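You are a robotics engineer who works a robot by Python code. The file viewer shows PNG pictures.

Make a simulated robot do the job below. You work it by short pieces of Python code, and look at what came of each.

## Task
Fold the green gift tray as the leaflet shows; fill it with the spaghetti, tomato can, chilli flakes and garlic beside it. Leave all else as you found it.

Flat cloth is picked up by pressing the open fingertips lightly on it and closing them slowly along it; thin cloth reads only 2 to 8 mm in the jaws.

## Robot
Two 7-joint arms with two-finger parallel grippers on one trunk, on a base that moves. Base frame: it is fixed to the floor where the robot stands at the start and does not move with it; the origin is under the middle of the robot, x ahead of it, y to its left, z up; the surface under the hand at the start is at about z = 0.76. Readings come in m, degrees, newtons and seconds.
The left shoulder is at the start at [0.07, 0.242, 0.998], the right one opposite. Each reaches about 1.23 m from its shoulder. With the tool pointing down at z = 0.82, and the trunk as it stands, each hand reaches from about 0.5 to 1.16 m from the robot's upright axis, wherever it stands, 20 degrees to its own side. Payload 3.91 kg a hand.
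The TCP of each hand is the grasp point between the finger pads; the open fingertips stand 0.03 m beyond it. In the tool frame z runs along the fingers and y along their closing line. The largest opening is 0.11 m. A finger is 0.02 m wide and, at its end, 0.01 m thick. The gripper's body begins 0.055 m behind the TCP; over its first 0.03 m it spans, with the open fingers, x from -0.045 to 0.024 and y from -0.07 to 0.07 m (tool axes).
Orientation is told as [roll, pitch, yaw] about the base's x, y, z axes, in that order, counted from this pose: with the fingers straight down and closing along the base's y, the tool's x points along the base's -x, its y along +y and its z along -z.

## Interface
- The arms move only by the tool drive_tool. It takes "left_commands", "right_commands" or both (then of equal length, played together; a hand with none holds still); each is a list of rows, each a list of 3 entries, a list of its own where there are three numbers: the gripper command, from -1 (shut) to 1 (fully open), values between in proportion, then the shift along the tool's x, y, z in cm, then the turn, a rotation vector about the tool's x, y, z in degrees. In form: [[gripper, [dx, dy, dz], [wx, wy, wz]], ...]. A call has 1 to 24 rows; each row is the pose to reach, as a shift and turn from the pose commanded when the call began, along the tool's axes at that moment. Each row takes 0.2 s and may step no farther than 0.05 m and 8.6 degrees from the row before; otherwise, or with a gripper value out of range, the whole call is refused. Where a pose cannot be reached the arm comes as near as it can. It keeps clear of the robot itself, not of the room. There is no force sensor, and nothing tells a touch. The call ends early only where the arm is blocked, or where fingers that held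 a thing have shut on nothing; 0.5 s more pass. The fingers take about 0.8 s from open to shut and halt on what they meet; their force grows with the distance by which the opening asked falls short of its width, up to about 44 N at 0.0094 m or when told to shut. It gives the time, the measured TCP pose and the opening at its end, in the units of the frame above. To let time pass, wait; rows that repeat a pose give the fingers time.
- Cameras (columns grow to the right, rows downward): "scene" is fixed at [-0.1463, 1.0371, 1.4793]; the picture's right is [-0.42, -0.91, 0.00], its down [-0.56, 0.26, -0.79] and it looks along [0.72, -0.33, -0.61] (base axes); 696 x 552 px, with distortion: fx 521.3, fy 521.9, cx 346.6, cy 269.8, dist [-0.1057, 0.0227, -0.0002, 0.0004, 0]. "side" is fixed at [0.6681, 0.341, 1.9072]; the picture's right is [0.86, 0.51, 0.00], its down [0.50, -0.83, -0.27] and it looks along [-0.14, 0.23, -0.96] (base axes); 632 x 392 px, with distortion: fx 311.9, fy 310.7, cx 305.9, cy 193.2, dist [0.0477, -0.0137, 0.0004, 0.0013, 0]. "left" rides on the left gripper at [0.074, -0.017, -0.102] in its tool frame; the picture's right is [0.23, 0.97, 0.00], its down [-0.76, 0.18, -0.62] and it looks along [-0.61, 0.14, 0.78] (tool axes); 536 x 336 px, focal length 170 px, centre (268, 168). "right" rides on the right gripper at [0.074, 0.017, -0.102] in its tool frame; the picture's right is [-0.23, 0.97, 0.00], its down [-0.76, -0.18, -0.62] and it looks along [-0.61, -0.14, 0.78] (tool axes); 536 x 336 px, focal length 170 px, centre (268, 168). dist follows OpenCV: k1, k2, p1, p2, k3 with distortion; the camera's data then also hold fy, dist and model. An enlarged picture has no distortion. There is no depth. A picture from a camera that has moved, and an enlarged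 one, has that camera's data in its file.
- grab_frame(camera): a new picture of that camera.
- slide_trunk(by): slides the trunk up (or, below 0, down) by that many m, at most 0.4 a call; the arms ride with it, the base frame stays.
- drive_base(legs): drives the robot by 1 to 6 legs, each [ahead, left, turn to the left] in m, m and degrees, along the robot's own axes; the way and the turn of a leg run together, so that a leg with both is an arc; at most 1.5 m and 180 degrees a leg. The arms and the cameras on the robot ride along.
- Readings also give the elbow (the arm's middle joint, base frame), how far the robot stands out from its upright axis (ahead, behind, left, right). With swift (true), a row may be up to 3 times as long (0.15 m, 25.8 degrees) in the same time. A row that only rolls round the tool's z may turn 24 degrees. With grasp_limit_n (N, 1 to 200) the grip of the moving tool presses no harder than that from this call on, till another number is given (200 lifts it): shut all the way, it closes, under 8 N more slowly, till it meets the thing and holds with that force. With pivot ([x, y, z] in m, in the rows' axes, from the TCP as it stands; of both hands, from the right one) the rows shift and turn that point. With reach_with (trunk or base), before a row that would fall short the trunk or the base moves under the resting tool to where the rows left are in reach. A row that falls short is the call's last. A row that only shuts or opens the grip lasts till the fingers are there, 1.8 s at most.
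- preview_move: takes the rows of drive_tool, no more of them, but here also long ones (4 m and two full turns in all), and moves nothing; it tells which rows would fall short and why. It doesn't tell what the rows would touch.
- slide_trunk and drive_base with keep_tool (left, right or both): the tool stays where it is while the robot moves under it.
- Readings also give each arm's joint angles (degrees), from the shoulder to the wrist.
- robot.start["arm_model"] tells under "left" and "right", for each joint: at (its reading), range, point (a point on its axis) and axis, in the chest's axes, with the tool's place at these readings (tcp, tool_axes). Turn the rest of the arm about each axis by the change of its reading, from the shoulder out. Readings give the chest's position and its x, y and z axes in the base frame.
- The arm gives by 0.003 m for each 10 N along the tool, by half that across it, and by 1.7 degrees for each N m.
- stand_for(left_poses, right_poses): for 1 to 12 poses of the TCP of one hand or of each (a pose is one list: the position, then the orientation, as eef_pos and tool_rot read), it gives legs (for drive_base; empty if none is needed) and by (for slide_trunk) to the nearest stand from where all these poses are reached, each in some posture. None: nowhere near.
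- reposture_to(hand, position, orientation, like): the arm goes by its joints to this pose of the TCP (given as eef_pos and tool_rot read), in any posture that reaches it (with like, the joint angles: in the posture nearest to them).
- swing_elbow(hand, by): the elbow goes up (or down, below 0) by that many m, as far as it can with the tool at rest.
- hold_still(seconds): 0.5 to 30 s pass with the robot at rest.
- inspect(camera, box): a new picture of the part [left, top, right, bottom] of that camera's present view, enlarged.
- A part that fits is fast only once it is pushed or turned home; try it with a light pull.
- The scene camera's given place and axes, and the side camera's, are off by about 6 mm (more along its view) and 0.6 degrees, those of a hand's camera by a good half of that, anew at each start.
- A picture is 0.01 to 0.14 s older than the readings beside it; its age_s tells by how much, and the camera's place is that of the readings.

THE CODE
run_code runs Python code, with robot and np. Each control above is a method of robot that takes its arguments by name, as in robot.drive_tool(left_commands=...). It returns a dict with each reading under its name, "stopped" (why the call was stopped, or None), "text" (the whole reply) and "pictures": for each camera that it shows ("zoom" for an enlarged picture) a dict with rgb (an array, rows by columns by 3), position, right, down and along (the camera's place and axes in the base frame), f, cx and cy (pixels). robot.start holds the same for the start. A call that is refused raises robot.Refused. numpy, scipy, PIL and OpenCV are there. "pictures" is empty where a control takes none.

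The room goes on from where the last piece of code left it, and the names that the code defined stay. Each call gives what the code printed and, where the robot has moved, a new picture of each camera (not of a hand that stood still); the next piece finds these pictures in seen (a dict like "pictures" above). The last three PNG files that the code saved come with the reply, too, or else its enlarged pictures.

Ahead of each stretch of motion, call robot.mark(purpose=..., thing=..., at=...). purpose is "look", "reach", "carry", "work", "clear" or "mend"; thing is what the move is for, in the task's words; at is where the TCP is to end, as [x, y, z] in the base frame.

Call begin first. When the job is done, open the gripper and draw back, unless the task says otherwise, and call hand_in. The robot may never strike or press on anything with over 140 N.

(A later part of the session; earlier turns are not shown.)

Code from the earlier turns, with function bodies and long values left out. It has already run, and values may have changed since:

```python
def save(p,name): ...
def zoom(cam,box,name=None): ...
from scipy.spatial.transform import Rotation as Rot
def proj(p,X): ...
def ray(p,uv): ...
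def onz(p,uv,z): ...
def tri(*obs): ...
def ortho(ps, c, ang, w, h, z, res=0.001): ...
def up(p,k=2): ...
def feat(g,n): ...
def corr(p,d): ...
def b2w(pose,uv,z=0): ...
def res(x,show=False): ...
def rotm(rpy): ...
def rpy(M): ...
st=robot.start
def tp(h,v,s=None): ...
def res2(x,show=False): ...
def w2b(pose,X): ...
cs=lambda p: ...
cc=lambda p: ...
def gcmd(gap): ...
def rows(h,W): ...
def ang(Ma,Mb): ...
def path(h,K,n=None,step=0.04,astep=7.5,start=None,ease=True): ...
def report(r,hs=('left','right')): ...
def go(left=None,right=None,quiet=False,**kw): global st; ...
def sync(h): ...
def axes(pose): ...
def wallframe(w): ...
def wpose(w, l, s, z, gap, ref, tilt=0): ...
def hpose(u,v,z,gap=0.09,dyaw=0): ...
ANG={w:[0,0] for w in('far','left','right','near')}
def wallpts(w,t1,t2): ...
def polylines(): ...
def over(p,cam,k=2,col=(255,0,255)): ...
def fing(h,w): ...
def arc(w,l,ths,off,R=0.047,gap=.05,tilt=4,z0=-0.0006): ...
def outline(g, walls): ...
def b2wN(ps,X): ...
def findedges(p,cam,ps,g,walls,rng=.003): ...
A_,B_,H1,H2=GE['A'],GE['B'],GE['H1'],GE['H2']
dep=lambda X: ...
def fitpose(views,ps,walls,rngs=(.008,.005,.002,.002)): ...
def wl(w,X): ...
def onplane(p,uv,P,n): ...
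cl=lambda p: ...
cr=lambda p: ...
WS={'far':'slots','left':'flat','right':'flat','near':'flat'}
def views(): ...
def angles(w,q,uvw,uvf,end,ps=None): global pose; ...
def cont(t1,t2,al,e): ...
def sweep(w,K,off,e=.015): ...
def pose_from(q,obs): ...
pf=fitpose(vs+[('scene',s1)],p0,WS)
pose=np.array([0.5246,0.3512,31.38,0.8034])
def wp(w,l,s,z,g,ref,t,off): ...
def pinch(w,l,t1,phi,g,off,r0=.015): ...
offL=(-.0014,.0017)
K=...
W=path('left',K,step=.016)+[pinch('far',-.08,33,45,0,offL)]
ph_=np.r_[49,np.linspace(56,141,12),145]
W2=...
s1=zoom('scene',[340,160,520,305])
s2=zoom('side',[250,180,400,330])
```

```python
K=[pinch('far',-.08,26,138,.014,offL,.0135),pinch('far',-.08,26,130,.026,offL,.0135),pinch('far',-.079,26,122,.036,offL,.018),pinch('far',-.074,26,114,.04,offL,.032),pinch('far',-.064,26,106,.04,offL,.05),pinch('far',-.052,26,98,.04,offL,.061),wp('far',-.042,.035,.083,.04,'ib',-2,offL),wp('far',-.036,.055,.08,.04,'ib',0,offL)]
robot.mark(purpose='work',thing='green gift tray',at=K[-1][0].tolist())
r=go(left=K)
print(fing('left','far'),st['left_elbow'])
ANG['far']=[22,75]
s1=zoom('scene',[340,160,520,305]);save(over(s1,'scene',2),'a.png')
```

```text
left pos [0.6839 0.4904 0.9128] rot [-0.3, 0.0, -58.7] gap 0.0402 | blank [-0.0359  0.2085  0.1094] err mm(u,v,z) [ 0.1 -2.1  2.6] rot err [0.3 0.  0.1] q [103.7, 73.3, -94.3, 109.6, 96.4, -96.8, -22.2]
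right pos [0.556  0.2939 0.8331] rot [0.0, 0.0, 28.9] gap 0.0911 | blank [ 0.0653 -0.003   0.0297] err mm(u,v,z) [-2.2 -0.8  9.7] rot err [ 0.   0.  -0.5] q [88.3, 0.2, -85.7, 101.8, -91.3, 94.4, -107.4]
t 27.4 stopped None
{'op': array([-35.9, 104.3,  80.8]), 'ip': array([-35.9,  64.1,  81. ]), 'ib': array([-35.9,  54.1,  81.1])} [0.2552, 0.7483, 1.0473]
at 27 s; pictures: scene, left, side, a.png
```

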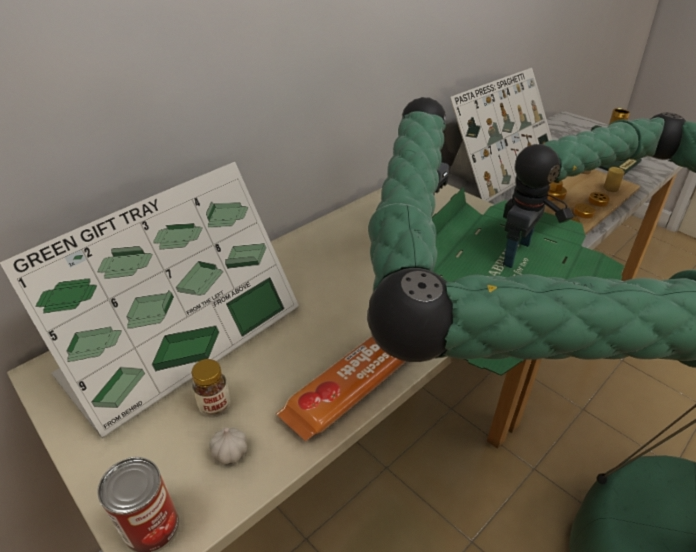

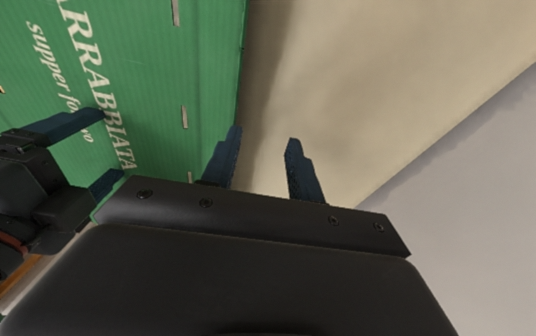

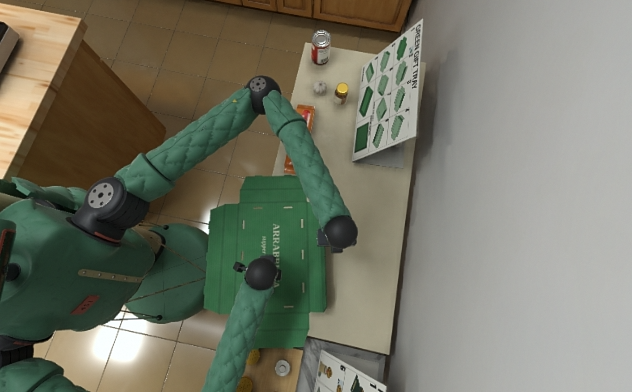

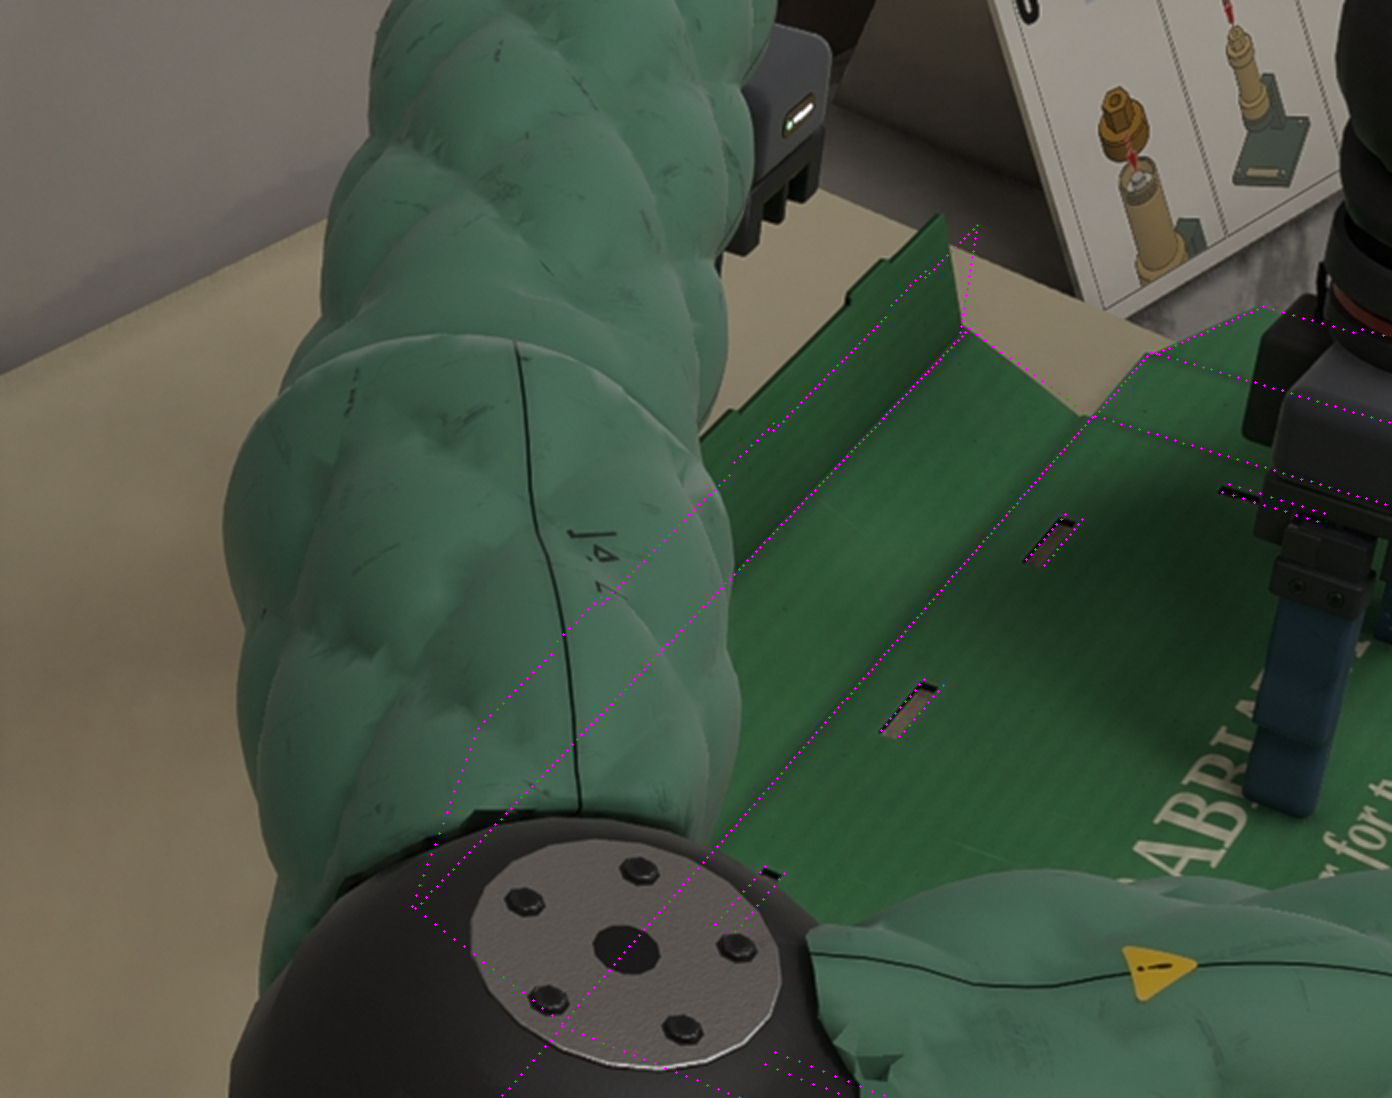

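```python
vs,vr=views()
pf=fitpose(vs+[('scene',s1)],pf,WS,(.004,.002,.002)); ph=fitpose(vr,pf,WS,(.004,.003,.002))
vl=[('left',zoom('left',b)) for b in([100,0,300,125],[100,80,260,190])]
pl=fitpose(vl,pf,{'far':'slots'},(.003,.002,.002))
for q in(pf,ph,pl): print(w2b(pose,b2w(q,(-.04,.124)))*1000)
print(angles('far',cc(s1),(481,164),(470,107),1,pf))
save(s1,'a.png')
```

```text
fit [ 0.5245  0.3528 31.5971  0.8034] 278 0.1049579552188431
fit [ 0.5228  0.3526 32.011   0.8034] 44 0.10204331623201728
fit [ 0.5263  0.3542 31.7279  0.8034] 49 0.05473711434119521
[-41.8998 124.6606   0.    ]
[-43.4805 122.7898   0.    ]
[-42.4557 126.7884   0.    ]
(array([24.2, 58.8]), array([-0.1,  0.3,  0. , -0.3]))
at 27 s; pictures: a.png
```

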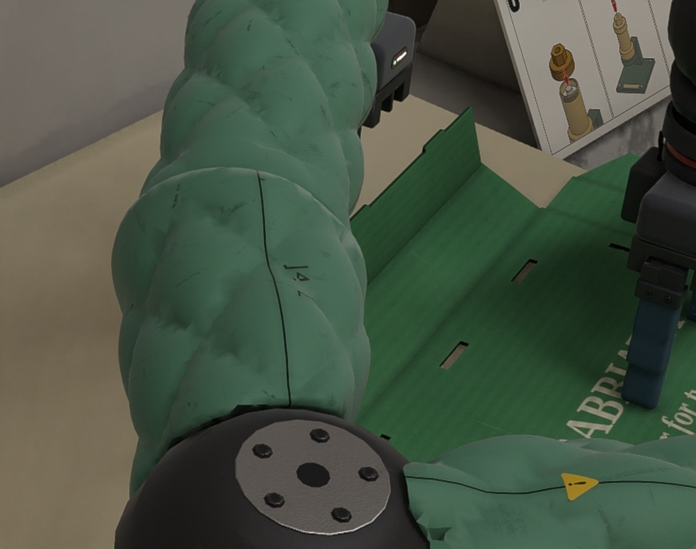

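```python
pose=(pf+pl)/2; offL=(-.001,.003)
def fork(w,l,K,off,e=.017,mg=.003,gmax=.04):
    out=[]
    for t1,t2,al in K:
        ib=cont(t1,t2,al,e); y=np.array([np.cos(np.radians(al)),-np.sin(np.radians(al))])
        cr_=H1*np.array([np.cos(np.radians(t1)),np.sin(np.radians(t1))])
        g=(cr_-ib)@y-.01+.002+mg
        if t1+t2<165-al: g=np.interp(t1+t2,[95,150],[gmax,H2-e-.008+mg])
        out.append(wp(w,l,ib[0],ib[1],g,'ib',al,off))
    return out
KF=[(30,68,5),(36,80,11),(42,94,17),(48,106,20),(56,113,20),(66,117,18),(75,121,14),(80,130,9),(81,140,4),(80,148,0)]
W=[wp('far',-.036,.061,.07,.04,'ib',0,offL),wp('far',-.036,.056,.056,.04,'ib',1,offL)]+fork('far',-.036,KF,offL)
print([round(float(w[2]),4) for w in W],robot.preview_move(left_commands=rows('left',W))['text'])
robot.mark(purpose='work',thing='green gift tray',at=W[-1][0].tolist())
r=go(left=W)
print(fing('left','far'),st['left_elbow'])
ANG['far']=[80,148]
s1=zoom('scene',[340,160,520,305]);save(over(s1,'scene',2),'a.png')
l1=zoom('left',[140,20,400,190]);save(over(l1,'left'),'b.png')
```

```text
[0.04, 0.04, 0.0394, 0.0359, 0.032, 0.0289, 0.0292, 0.0282, 0.0267, 0.0248, 0.0232, 0.0223] every row is in reach
left pos [0.6135 0.4506 0.8682] rot [-0.1, 0.1, -58.2] gap 0.0235 | blank [-0.0364  0.1259  0.0648] err mm(u,v,z) [-0.4 -1.8  6.8] rot err [ 0.1  0.1 -0.1] q [101.8, 77.5, -95.9, 121.0, 94.7, -93.5, -14.7]
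right pos [0.556  0.2938 0.8331] rot [0.0, -0.1, 28.8] gap 0.0911 | blank [ 0.0669 -0.0053  0.0297] err mm(u,v,z) [-2.1 -0.9  9.7] rot err [-0.  -0.1 -0.4] q [88.2, 0.2, -85.7, 101.6, -91.4, 94.3, -107.5]
t 30.2 stopped None
{'op': array([-36.5,  13.5,  36.3]), 'ip': array([-36.4, -10. ,  36.3]), 'ib': array([-36.4, -20. ,  36.3])} [0.2212, 0.7623, 1.0292]
at 30 s; pictures: scene, left, side, a.png, b.png
```

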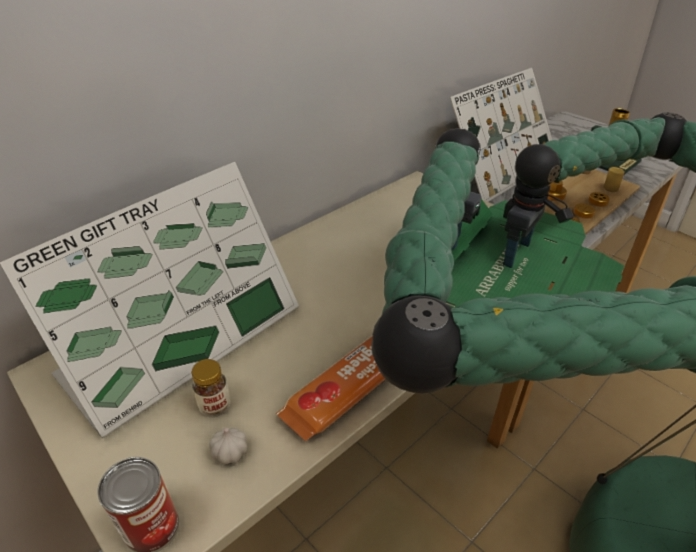

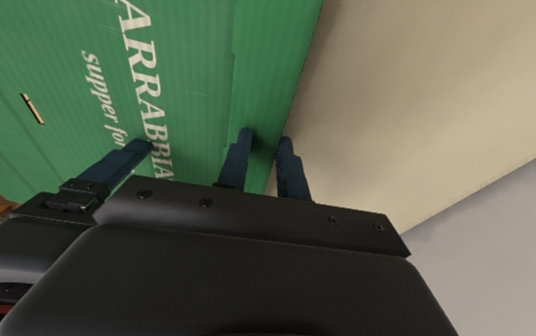

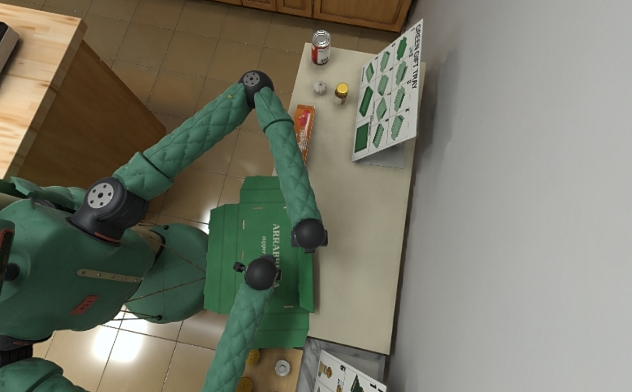

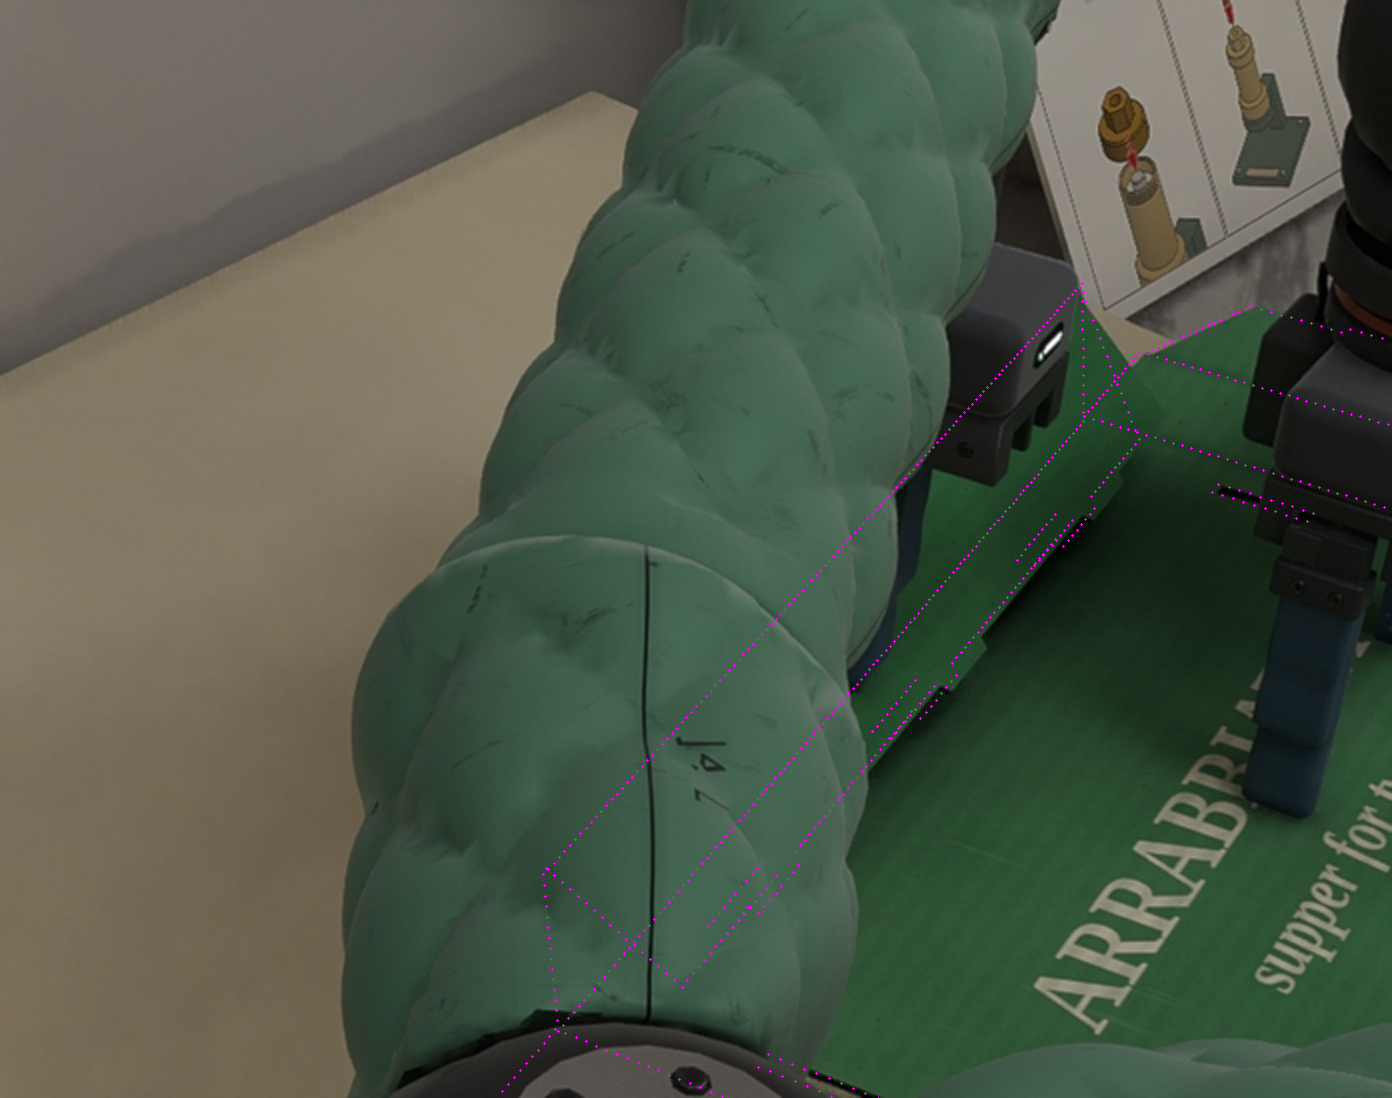

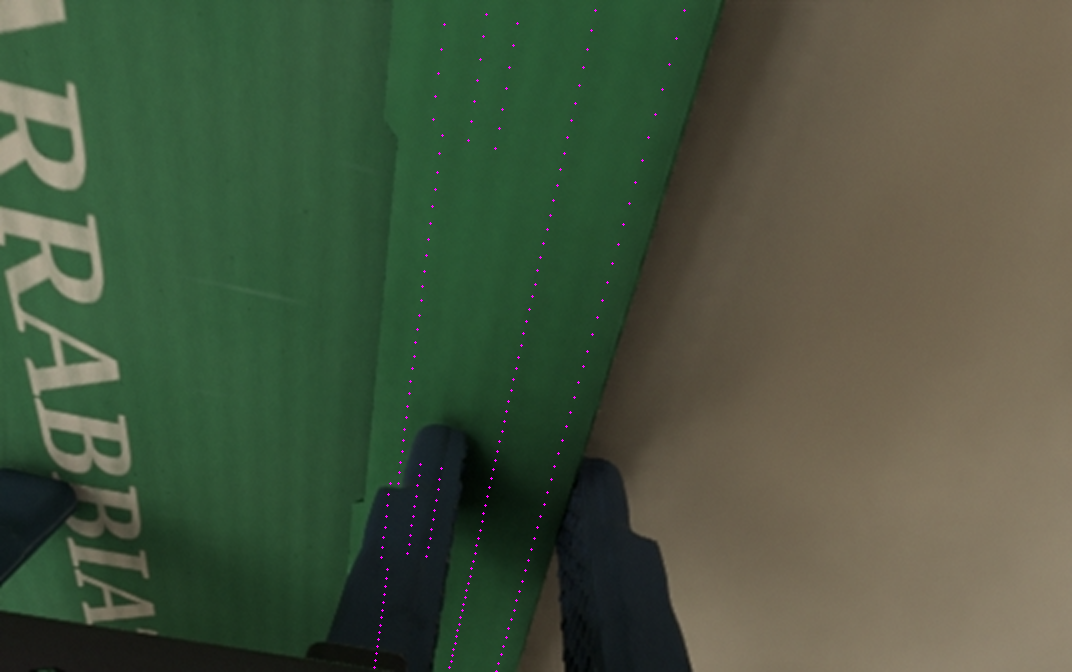

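```python
def mid(w,l,s,z,g,off): return wp(w,l,s,z,g,'mid',0,off)
of=(-.0015,.0065)
W=[mid('far',-.036,s,z,.0223,of) for s,z in[(.0015,.032),(.001,.026),(.0008,.021),(.0007,.019)]]
r=go(left=W)
print(fing('left','far'))
ANG['far']=[77.5,160]
s1=zoom('scene',[425,195,525,275]);save(over(s1,'scene',2),'a.png')
l1=zoom('left',[170,0,390,170]);save(over(l1,'left'),'b.png')
```

```text
left pos [0.6119 0.4499 0.8497] rot [-0.3, 0.0, -58.1] gap 0.023 | blank [-0.0366  0.1242  0.0463] err mm(u,v,z) [-0.6 -2.2  5.3] rot err [ 0.3 -0.  -0.2] q [100.2, 77.7, -96.4, 121.4, 93.5, -91.9, -14.6]
right pos [0.5561 0.2939 0.8331] rot [0.0, 0.0, 28.8] gap 0.0911 | blank [ 0.0669 -0.0052  0.0297] err mm(u,v,z) [-2.1 -0.7  9.7] rot err [ 0.   0.  -0.4] q [88.2, 0.2, -85.7, 101.7, -91.3, 94.4, -107.5]
t 31.3 stopped None
{'op': array([-36.7,  11.4,  17.7]), 'ip': array([-36.6, -11.6,  17.9]), 'ib': array([-36.5, -21.6,  17.9])}
at 31 s; pictures: scene, left, side, a.png, b.png
```

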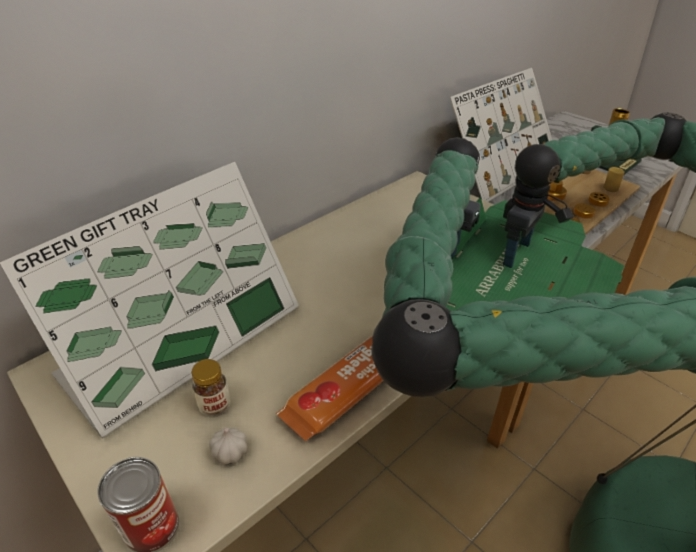

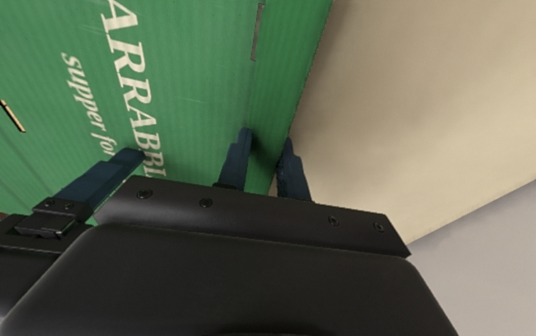

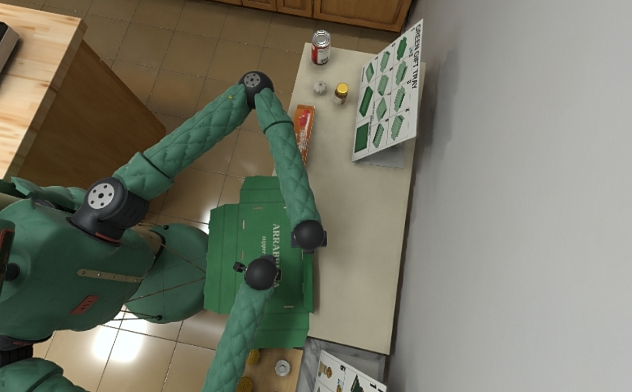

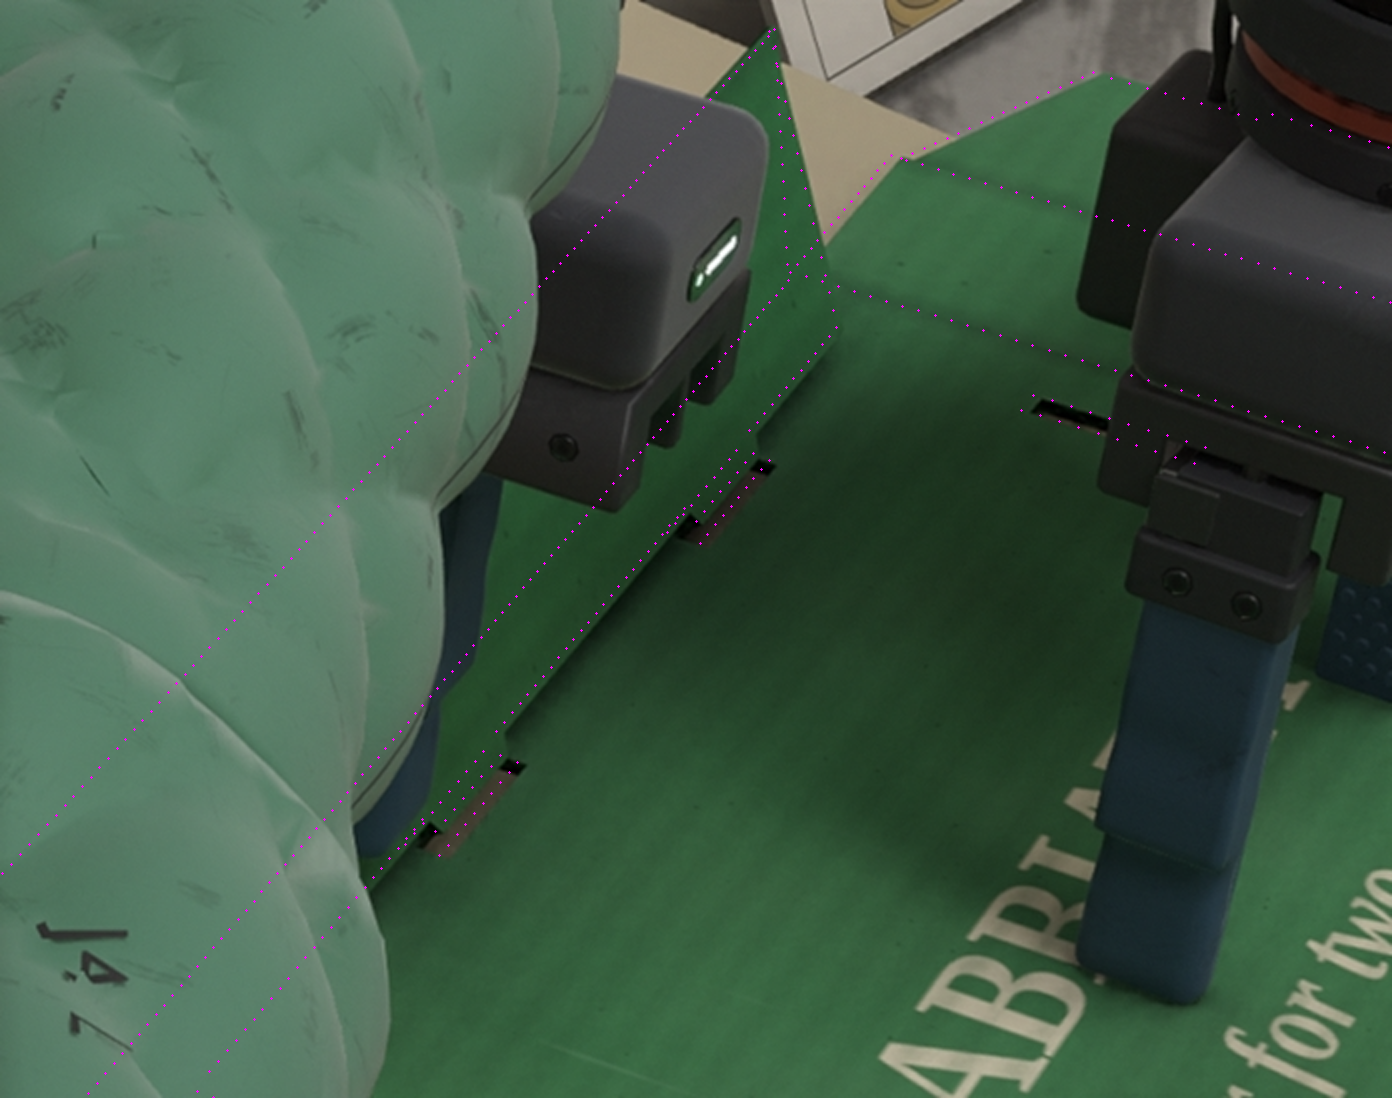

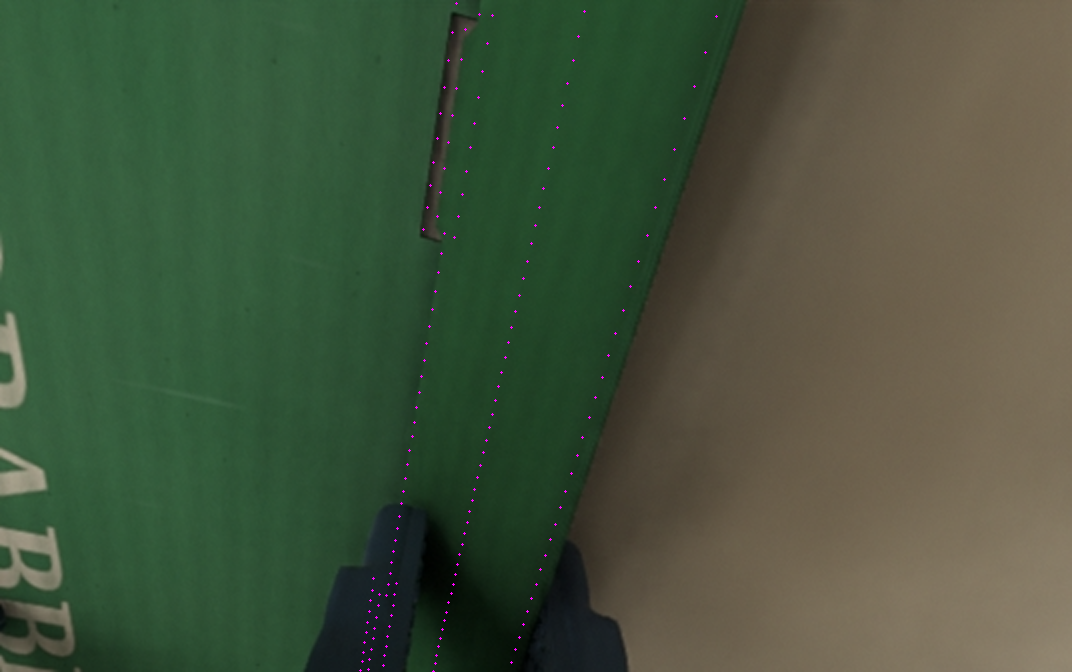

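```python
of=(-.0022,.0053)
W=[mid('far',-.036,s,z,g,of) for s,z,g in[(-.002,.018,.018),(-.004,.018,.018),(-.006,.018,.0125),(-.0078,.018,.0125)]]
r=go(left=W)
print(fing('left','far'))
ANG['far']=[90,159.3]
s1=zoom('scene',[425,195,525,275]);save(s1,'a.png')
l1=zoom('left',[170,0,390,170]);save(over(l1,'left'),'b.png')
s2=zoom('side',[260,255,365,320]);save(over(s2,'side',2),'c.png')
```

```text
left pos [0.607  0.4459 0.8475] rot [-0.1, 0.0, -58.0] gap 0.0158 | blank [-0.0358  0.1179  0.0441] err mm(u,v,z) [ 0.2 -0.6  2.9] rot err [ 0.1 -0.  -0.3] q [100.1, 78.1, -96.2, 122.5, 93.3, -91.8, -13.7]
right pos [0.5555 0.2946 0.8329] rot [0.0, 0.0, 28.9] gap 0.0911 | blank [ 0.066  -0.0053  0.0295] err mm(u,v,z) [-3.1 -0.9  9.5] rot err [ 0.   0.  -0.5] q [88.2, 0.2, -85.7, 101.8, -91.3, 94.4, -107.5]
t 32.5 stopped None
{'op': array([-35.8,   1.6,  15.6]), 'ip': array([-35.7, -14.2,  15.6]), 'ib': array([-35.7, -24.2,  15.6])}
at 32 s; pictures: scene, left, side, a.png, b.png, c.png
```

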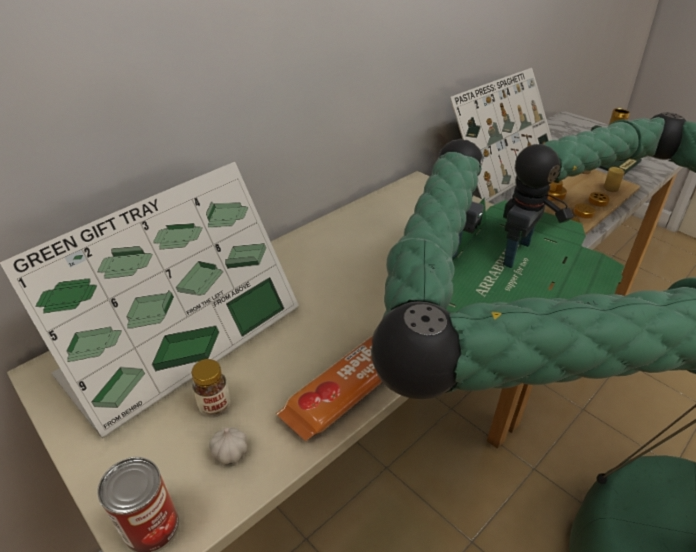

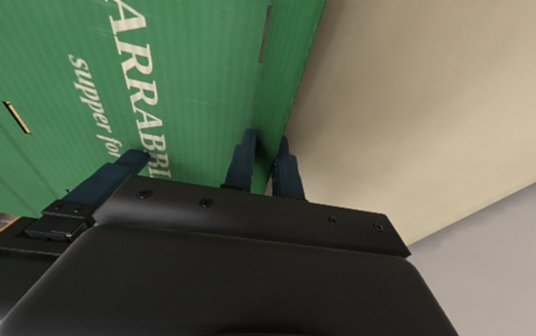

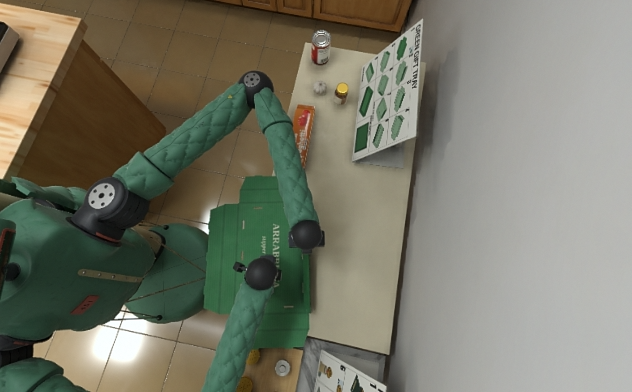

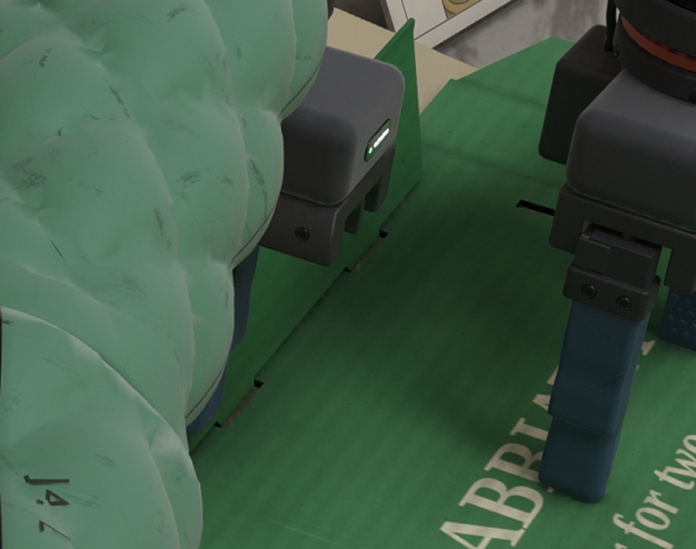

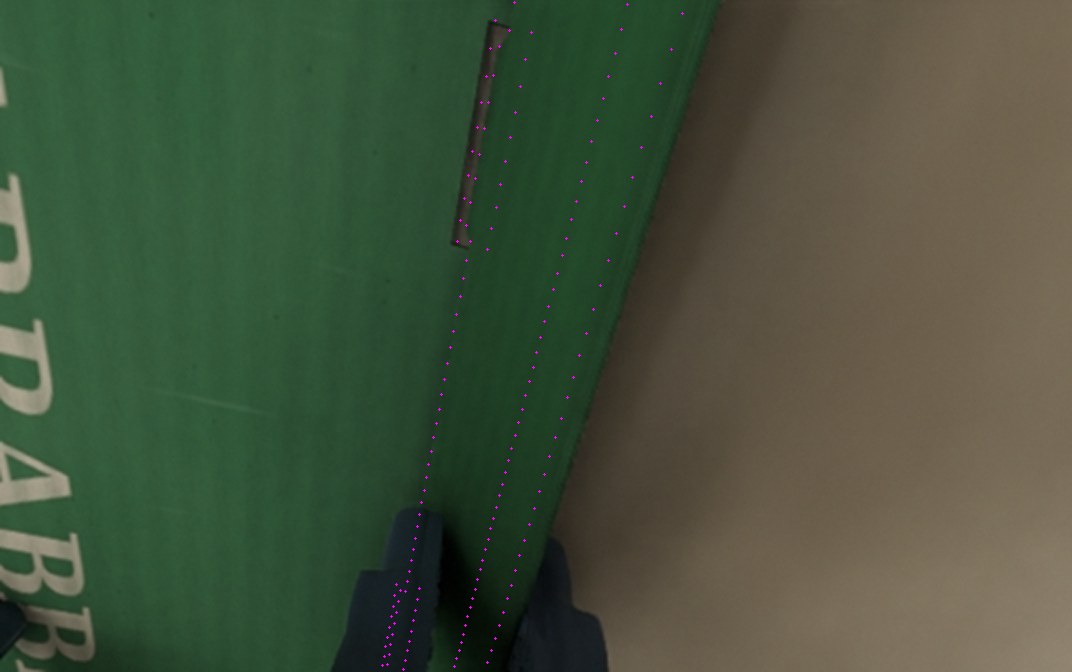

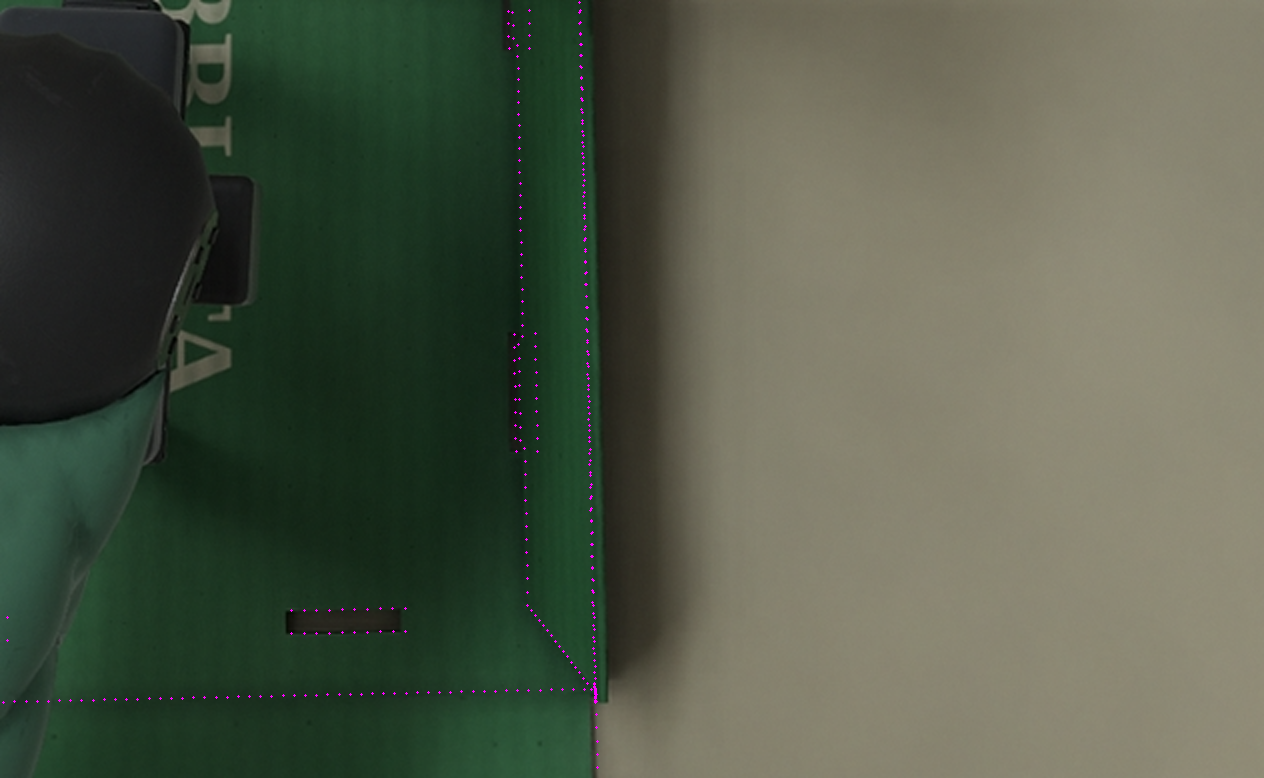

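```python
W=[mid('far',-.036,s,z,g,of) for s,z,g in[(-.0105,.018,.0125),(-.011,.018,.021),(-.0135,.018,.021),(-.014,.018,.028),(-.011,.019,.034)]]
r=go(left=W)
print(fing('left','far'))
s1=zoom('scene',[425,195,525,275]);save(s1,'a.png')
l1=zoom('left',[170,0,390,170]);save(over(l1,'left'),'b.png')
```

```text
left pos [0.6022 0.4426 0.8472] rot [-0.3, 0.0, -58.1] gap 0.0344 | blank [-0.0355  0.1121  0.0438] err mm(u,v,z) [ 0.5 -3.2  1.6] rot err [ 0.3 -0.  -0.2] q [99.8, 78.2, -96.1, 123.0, 93.3, -91.7, -13.5]
right pos [0.555  0.2943 0.8329] rot [0.0, 0.2, 29.0] gap 0.0911 | blank [ 0.0659 -0.0059  0.0295] err mm(u,v,z) [-3.1 -1.4  9.5] rot err [ 0.   0.2 -0.6] q [88.2, 0.2, -85.7, 101.8, -91.3, 94.4, -107.5]
t 34.3 stopped None
{'op': array([-35.6,   5. ,  15.2]), 'ip': array([-35.4, -29.4,  15.4]), 'ib': array([-35.4, -39.4,  15.4])}
at 34 s; pictures: scene, left, side, a.png, b.png
```

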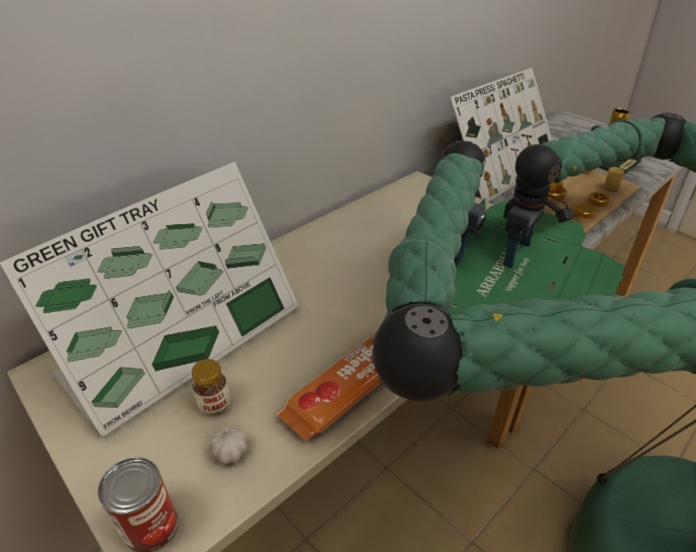

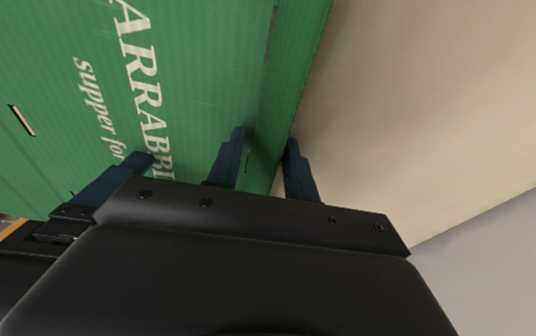

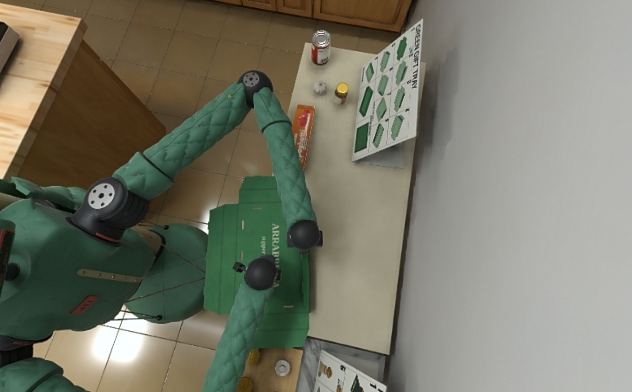

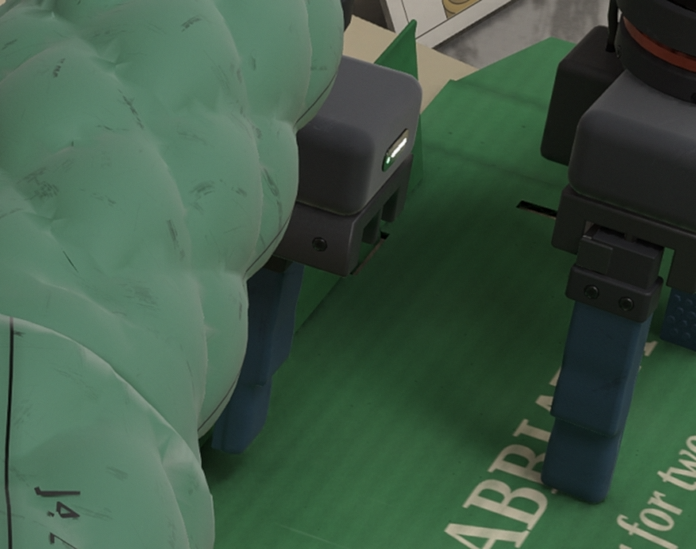

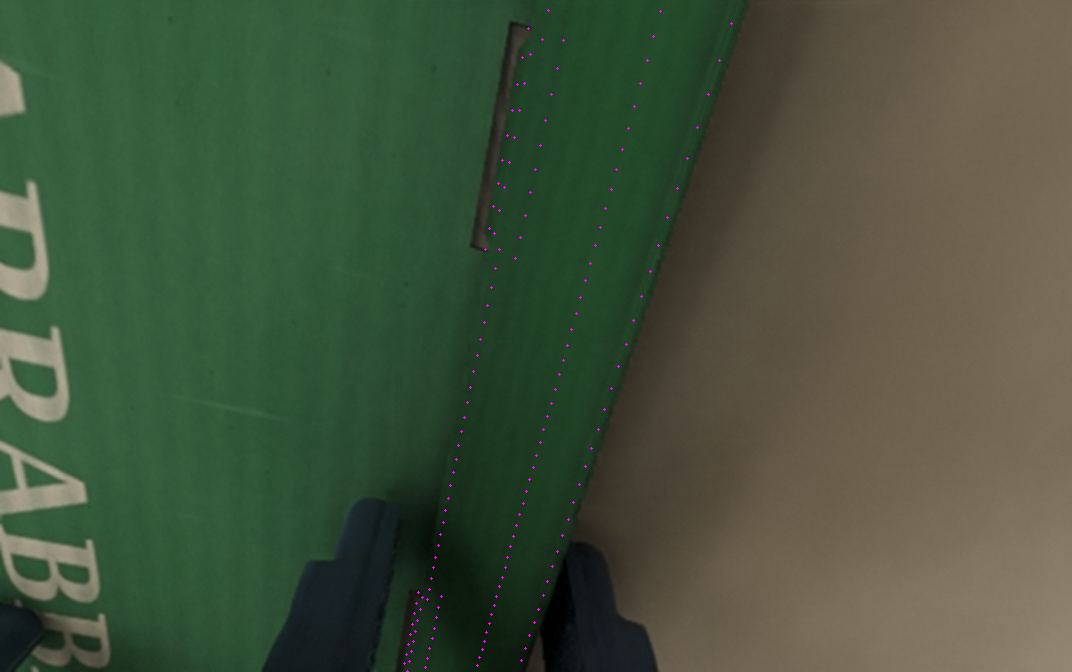

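```python
WS={'left':'flat','right':'flat','near':'flat'}
vs,vr=views(); pf=fitpose(vs,pf,WS,(.004,.002,.002)); pose=pf.copy()
offL=(0,.002)
K=[wp('far',-.037,-.008,.05,.04,'mid',0,(-.002,.002)),wp('far',-.06,-.015,.08,.045,'mid',0,(-.002,.002)),wp('left',-.03,.128,.035,.05,'op',42,offL),wp('left',-.03,.114,.002,.05,'op',45,offL)]
K[1][1]=Rot.from_euler('z',10,degrees=True).as_matrix()@K[1][1]
W=path('left',K,astep=8)
def lift(w,l,off,e=.0375):
    out=[]
    for t1,t2,g in[(0,0,.05),(4,2,.046),(11,5,.036),(19,8,.024),(27,10,.012),(33,12,0)]:
        s,z=cont(t1,t2,44.99,e)+(np.array([.002,-.002]) if t1==0 else 0)
        P=wp(w,l,s,z,max(g,.003),'op',45,off); P[2]=g; out.append(P)
    return out
def turn(w,l,off,end=120,r0=.0137):
    n=int(np.ceil((end-45-8)/8)); ps_=np.r_[np.linspace(49,end-4,n+1),end]
    return [pinch(w,l,np.interp(p,[45,end],[33,28]),p,0,off,r0) for p in ps_]
print(len(W),robot.preview_move(left_commands=rows('left',W[1::2]+lift('left',-.03,offL)[::5]+turn('left',-.03,offL)))['text'])
for w_ in W: print(w2b(pose,w_[0]+w_[1][:,2]*.03),end=' ')
```

```text
fit [ 0.5232  0.352  31.9664  0.8034] 147 0.09964269167379004
16 every row is in reach
[-0.036   0.1182  0.033 ] [-0.0456  0.1158  0.0659] [-0.0658  0.1082  0.0765] [-0.0864  0.0972  0.0763] [-0.1103  0.0836  0.0759] [-0.1365  0.0683  0.0752] [-0.1639  0.0518  0.0742] [-0.1914  0.0351  0.0727] [-0.2179  0.0188  0.0707] [-0.2423  0.0037  0.0681] [-0.2637 -0.0094  0.0649] [-0.2808 -0.02    0.061 ] [-0.2927 -0.0271  0.0563] [-0.2982 -0.0301  0.0508] [-0.2904 -0.0301  0.0281] [-0.2853 -0.03    0.0162]
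at 34 s; pictures: scene, side, 151_zoom.png, 152_zoom.png, 153_zoom.png
```

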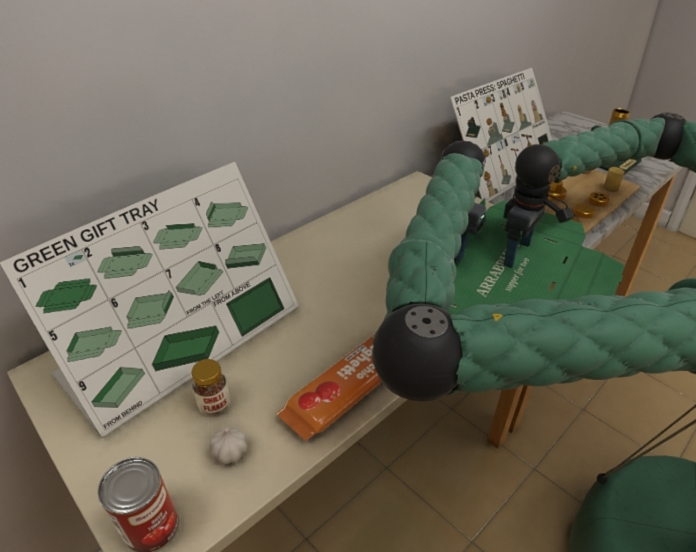

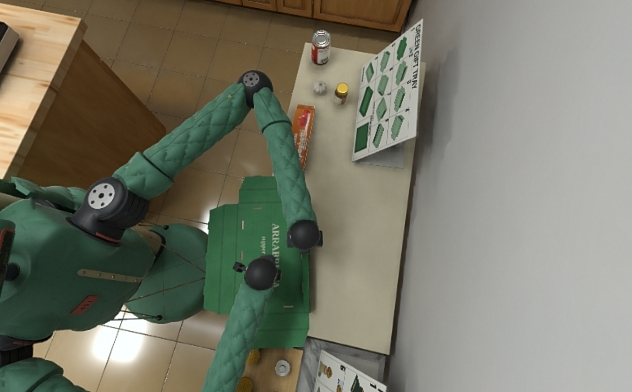

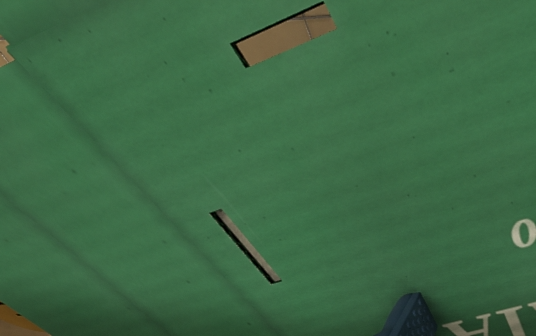

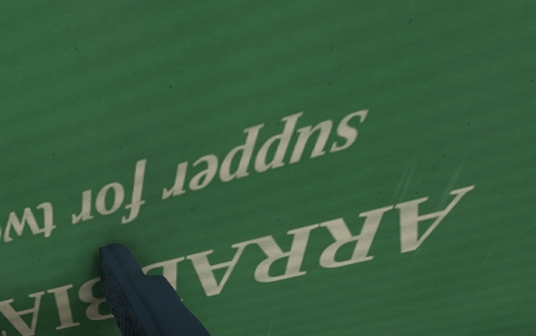

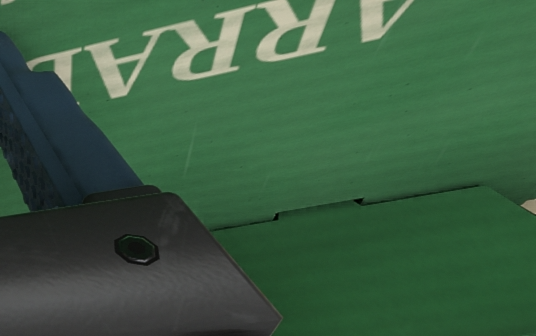

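```python
K[2]=wp('left',-.027,.118,.017,.05,'op',42,offL); K[2][1]=Rot.from_euler('z',-6,degrees=True).as_matrix()@K[2][1]
K[1][0]=K[1][0]+axes(pose)[1]*.003
W=path('left',K,astep=8.2)
robot.mark(purpose='reach',thing='green gift tray',at=W[-1][0].tolist())
r=go(left=W)
print(fing('left','left'),st['left_elbow'])
save(over(robot.grab_frame(camera='left')['pictures']['left'],'left'),'a.png')
s2=zoom('side',[200,130,360,230]);save(over(s2,'side',2),'b.png')
```

```text
left pos [0.3345 0.5943 0.8422] rot [-45.0, 0.2, 32.3] gap 0.048 | blank [-0.3055 -0.0318  0.0388] err mm(u,v,z) [ 1.  -1.8  1.4] rot err [ 0.  -0.1 -0.4] q [106.4, 130.1, -99.9, 131.2, 121.4, -73.9, 31.3]
right pos [0.5552 0.2944 0.8329] rot [0.0, 0.1, 28.9] gap 0.0911 | blank [ 0.0658 -0.0033  0.0295] err mm(u,v,z) [-3.1 -1.2  9.5] rot err [ 0.   0.1 -0.5] q [88.0, 0.3, -85.8, 101.4, -91.3, 94.3, -107.9]
t 37.7 stopped None
{'op': array([-31.9, 112.3,   2.1]), 'ip': array([-31.6,  78.4,  36.1]), 'ib': array([-31.5,  71.3,  43.1])} [-0.2357, 0.6812, 0.9065]
at 38 s; pictures: scene, left, side, a.png, b.png
```

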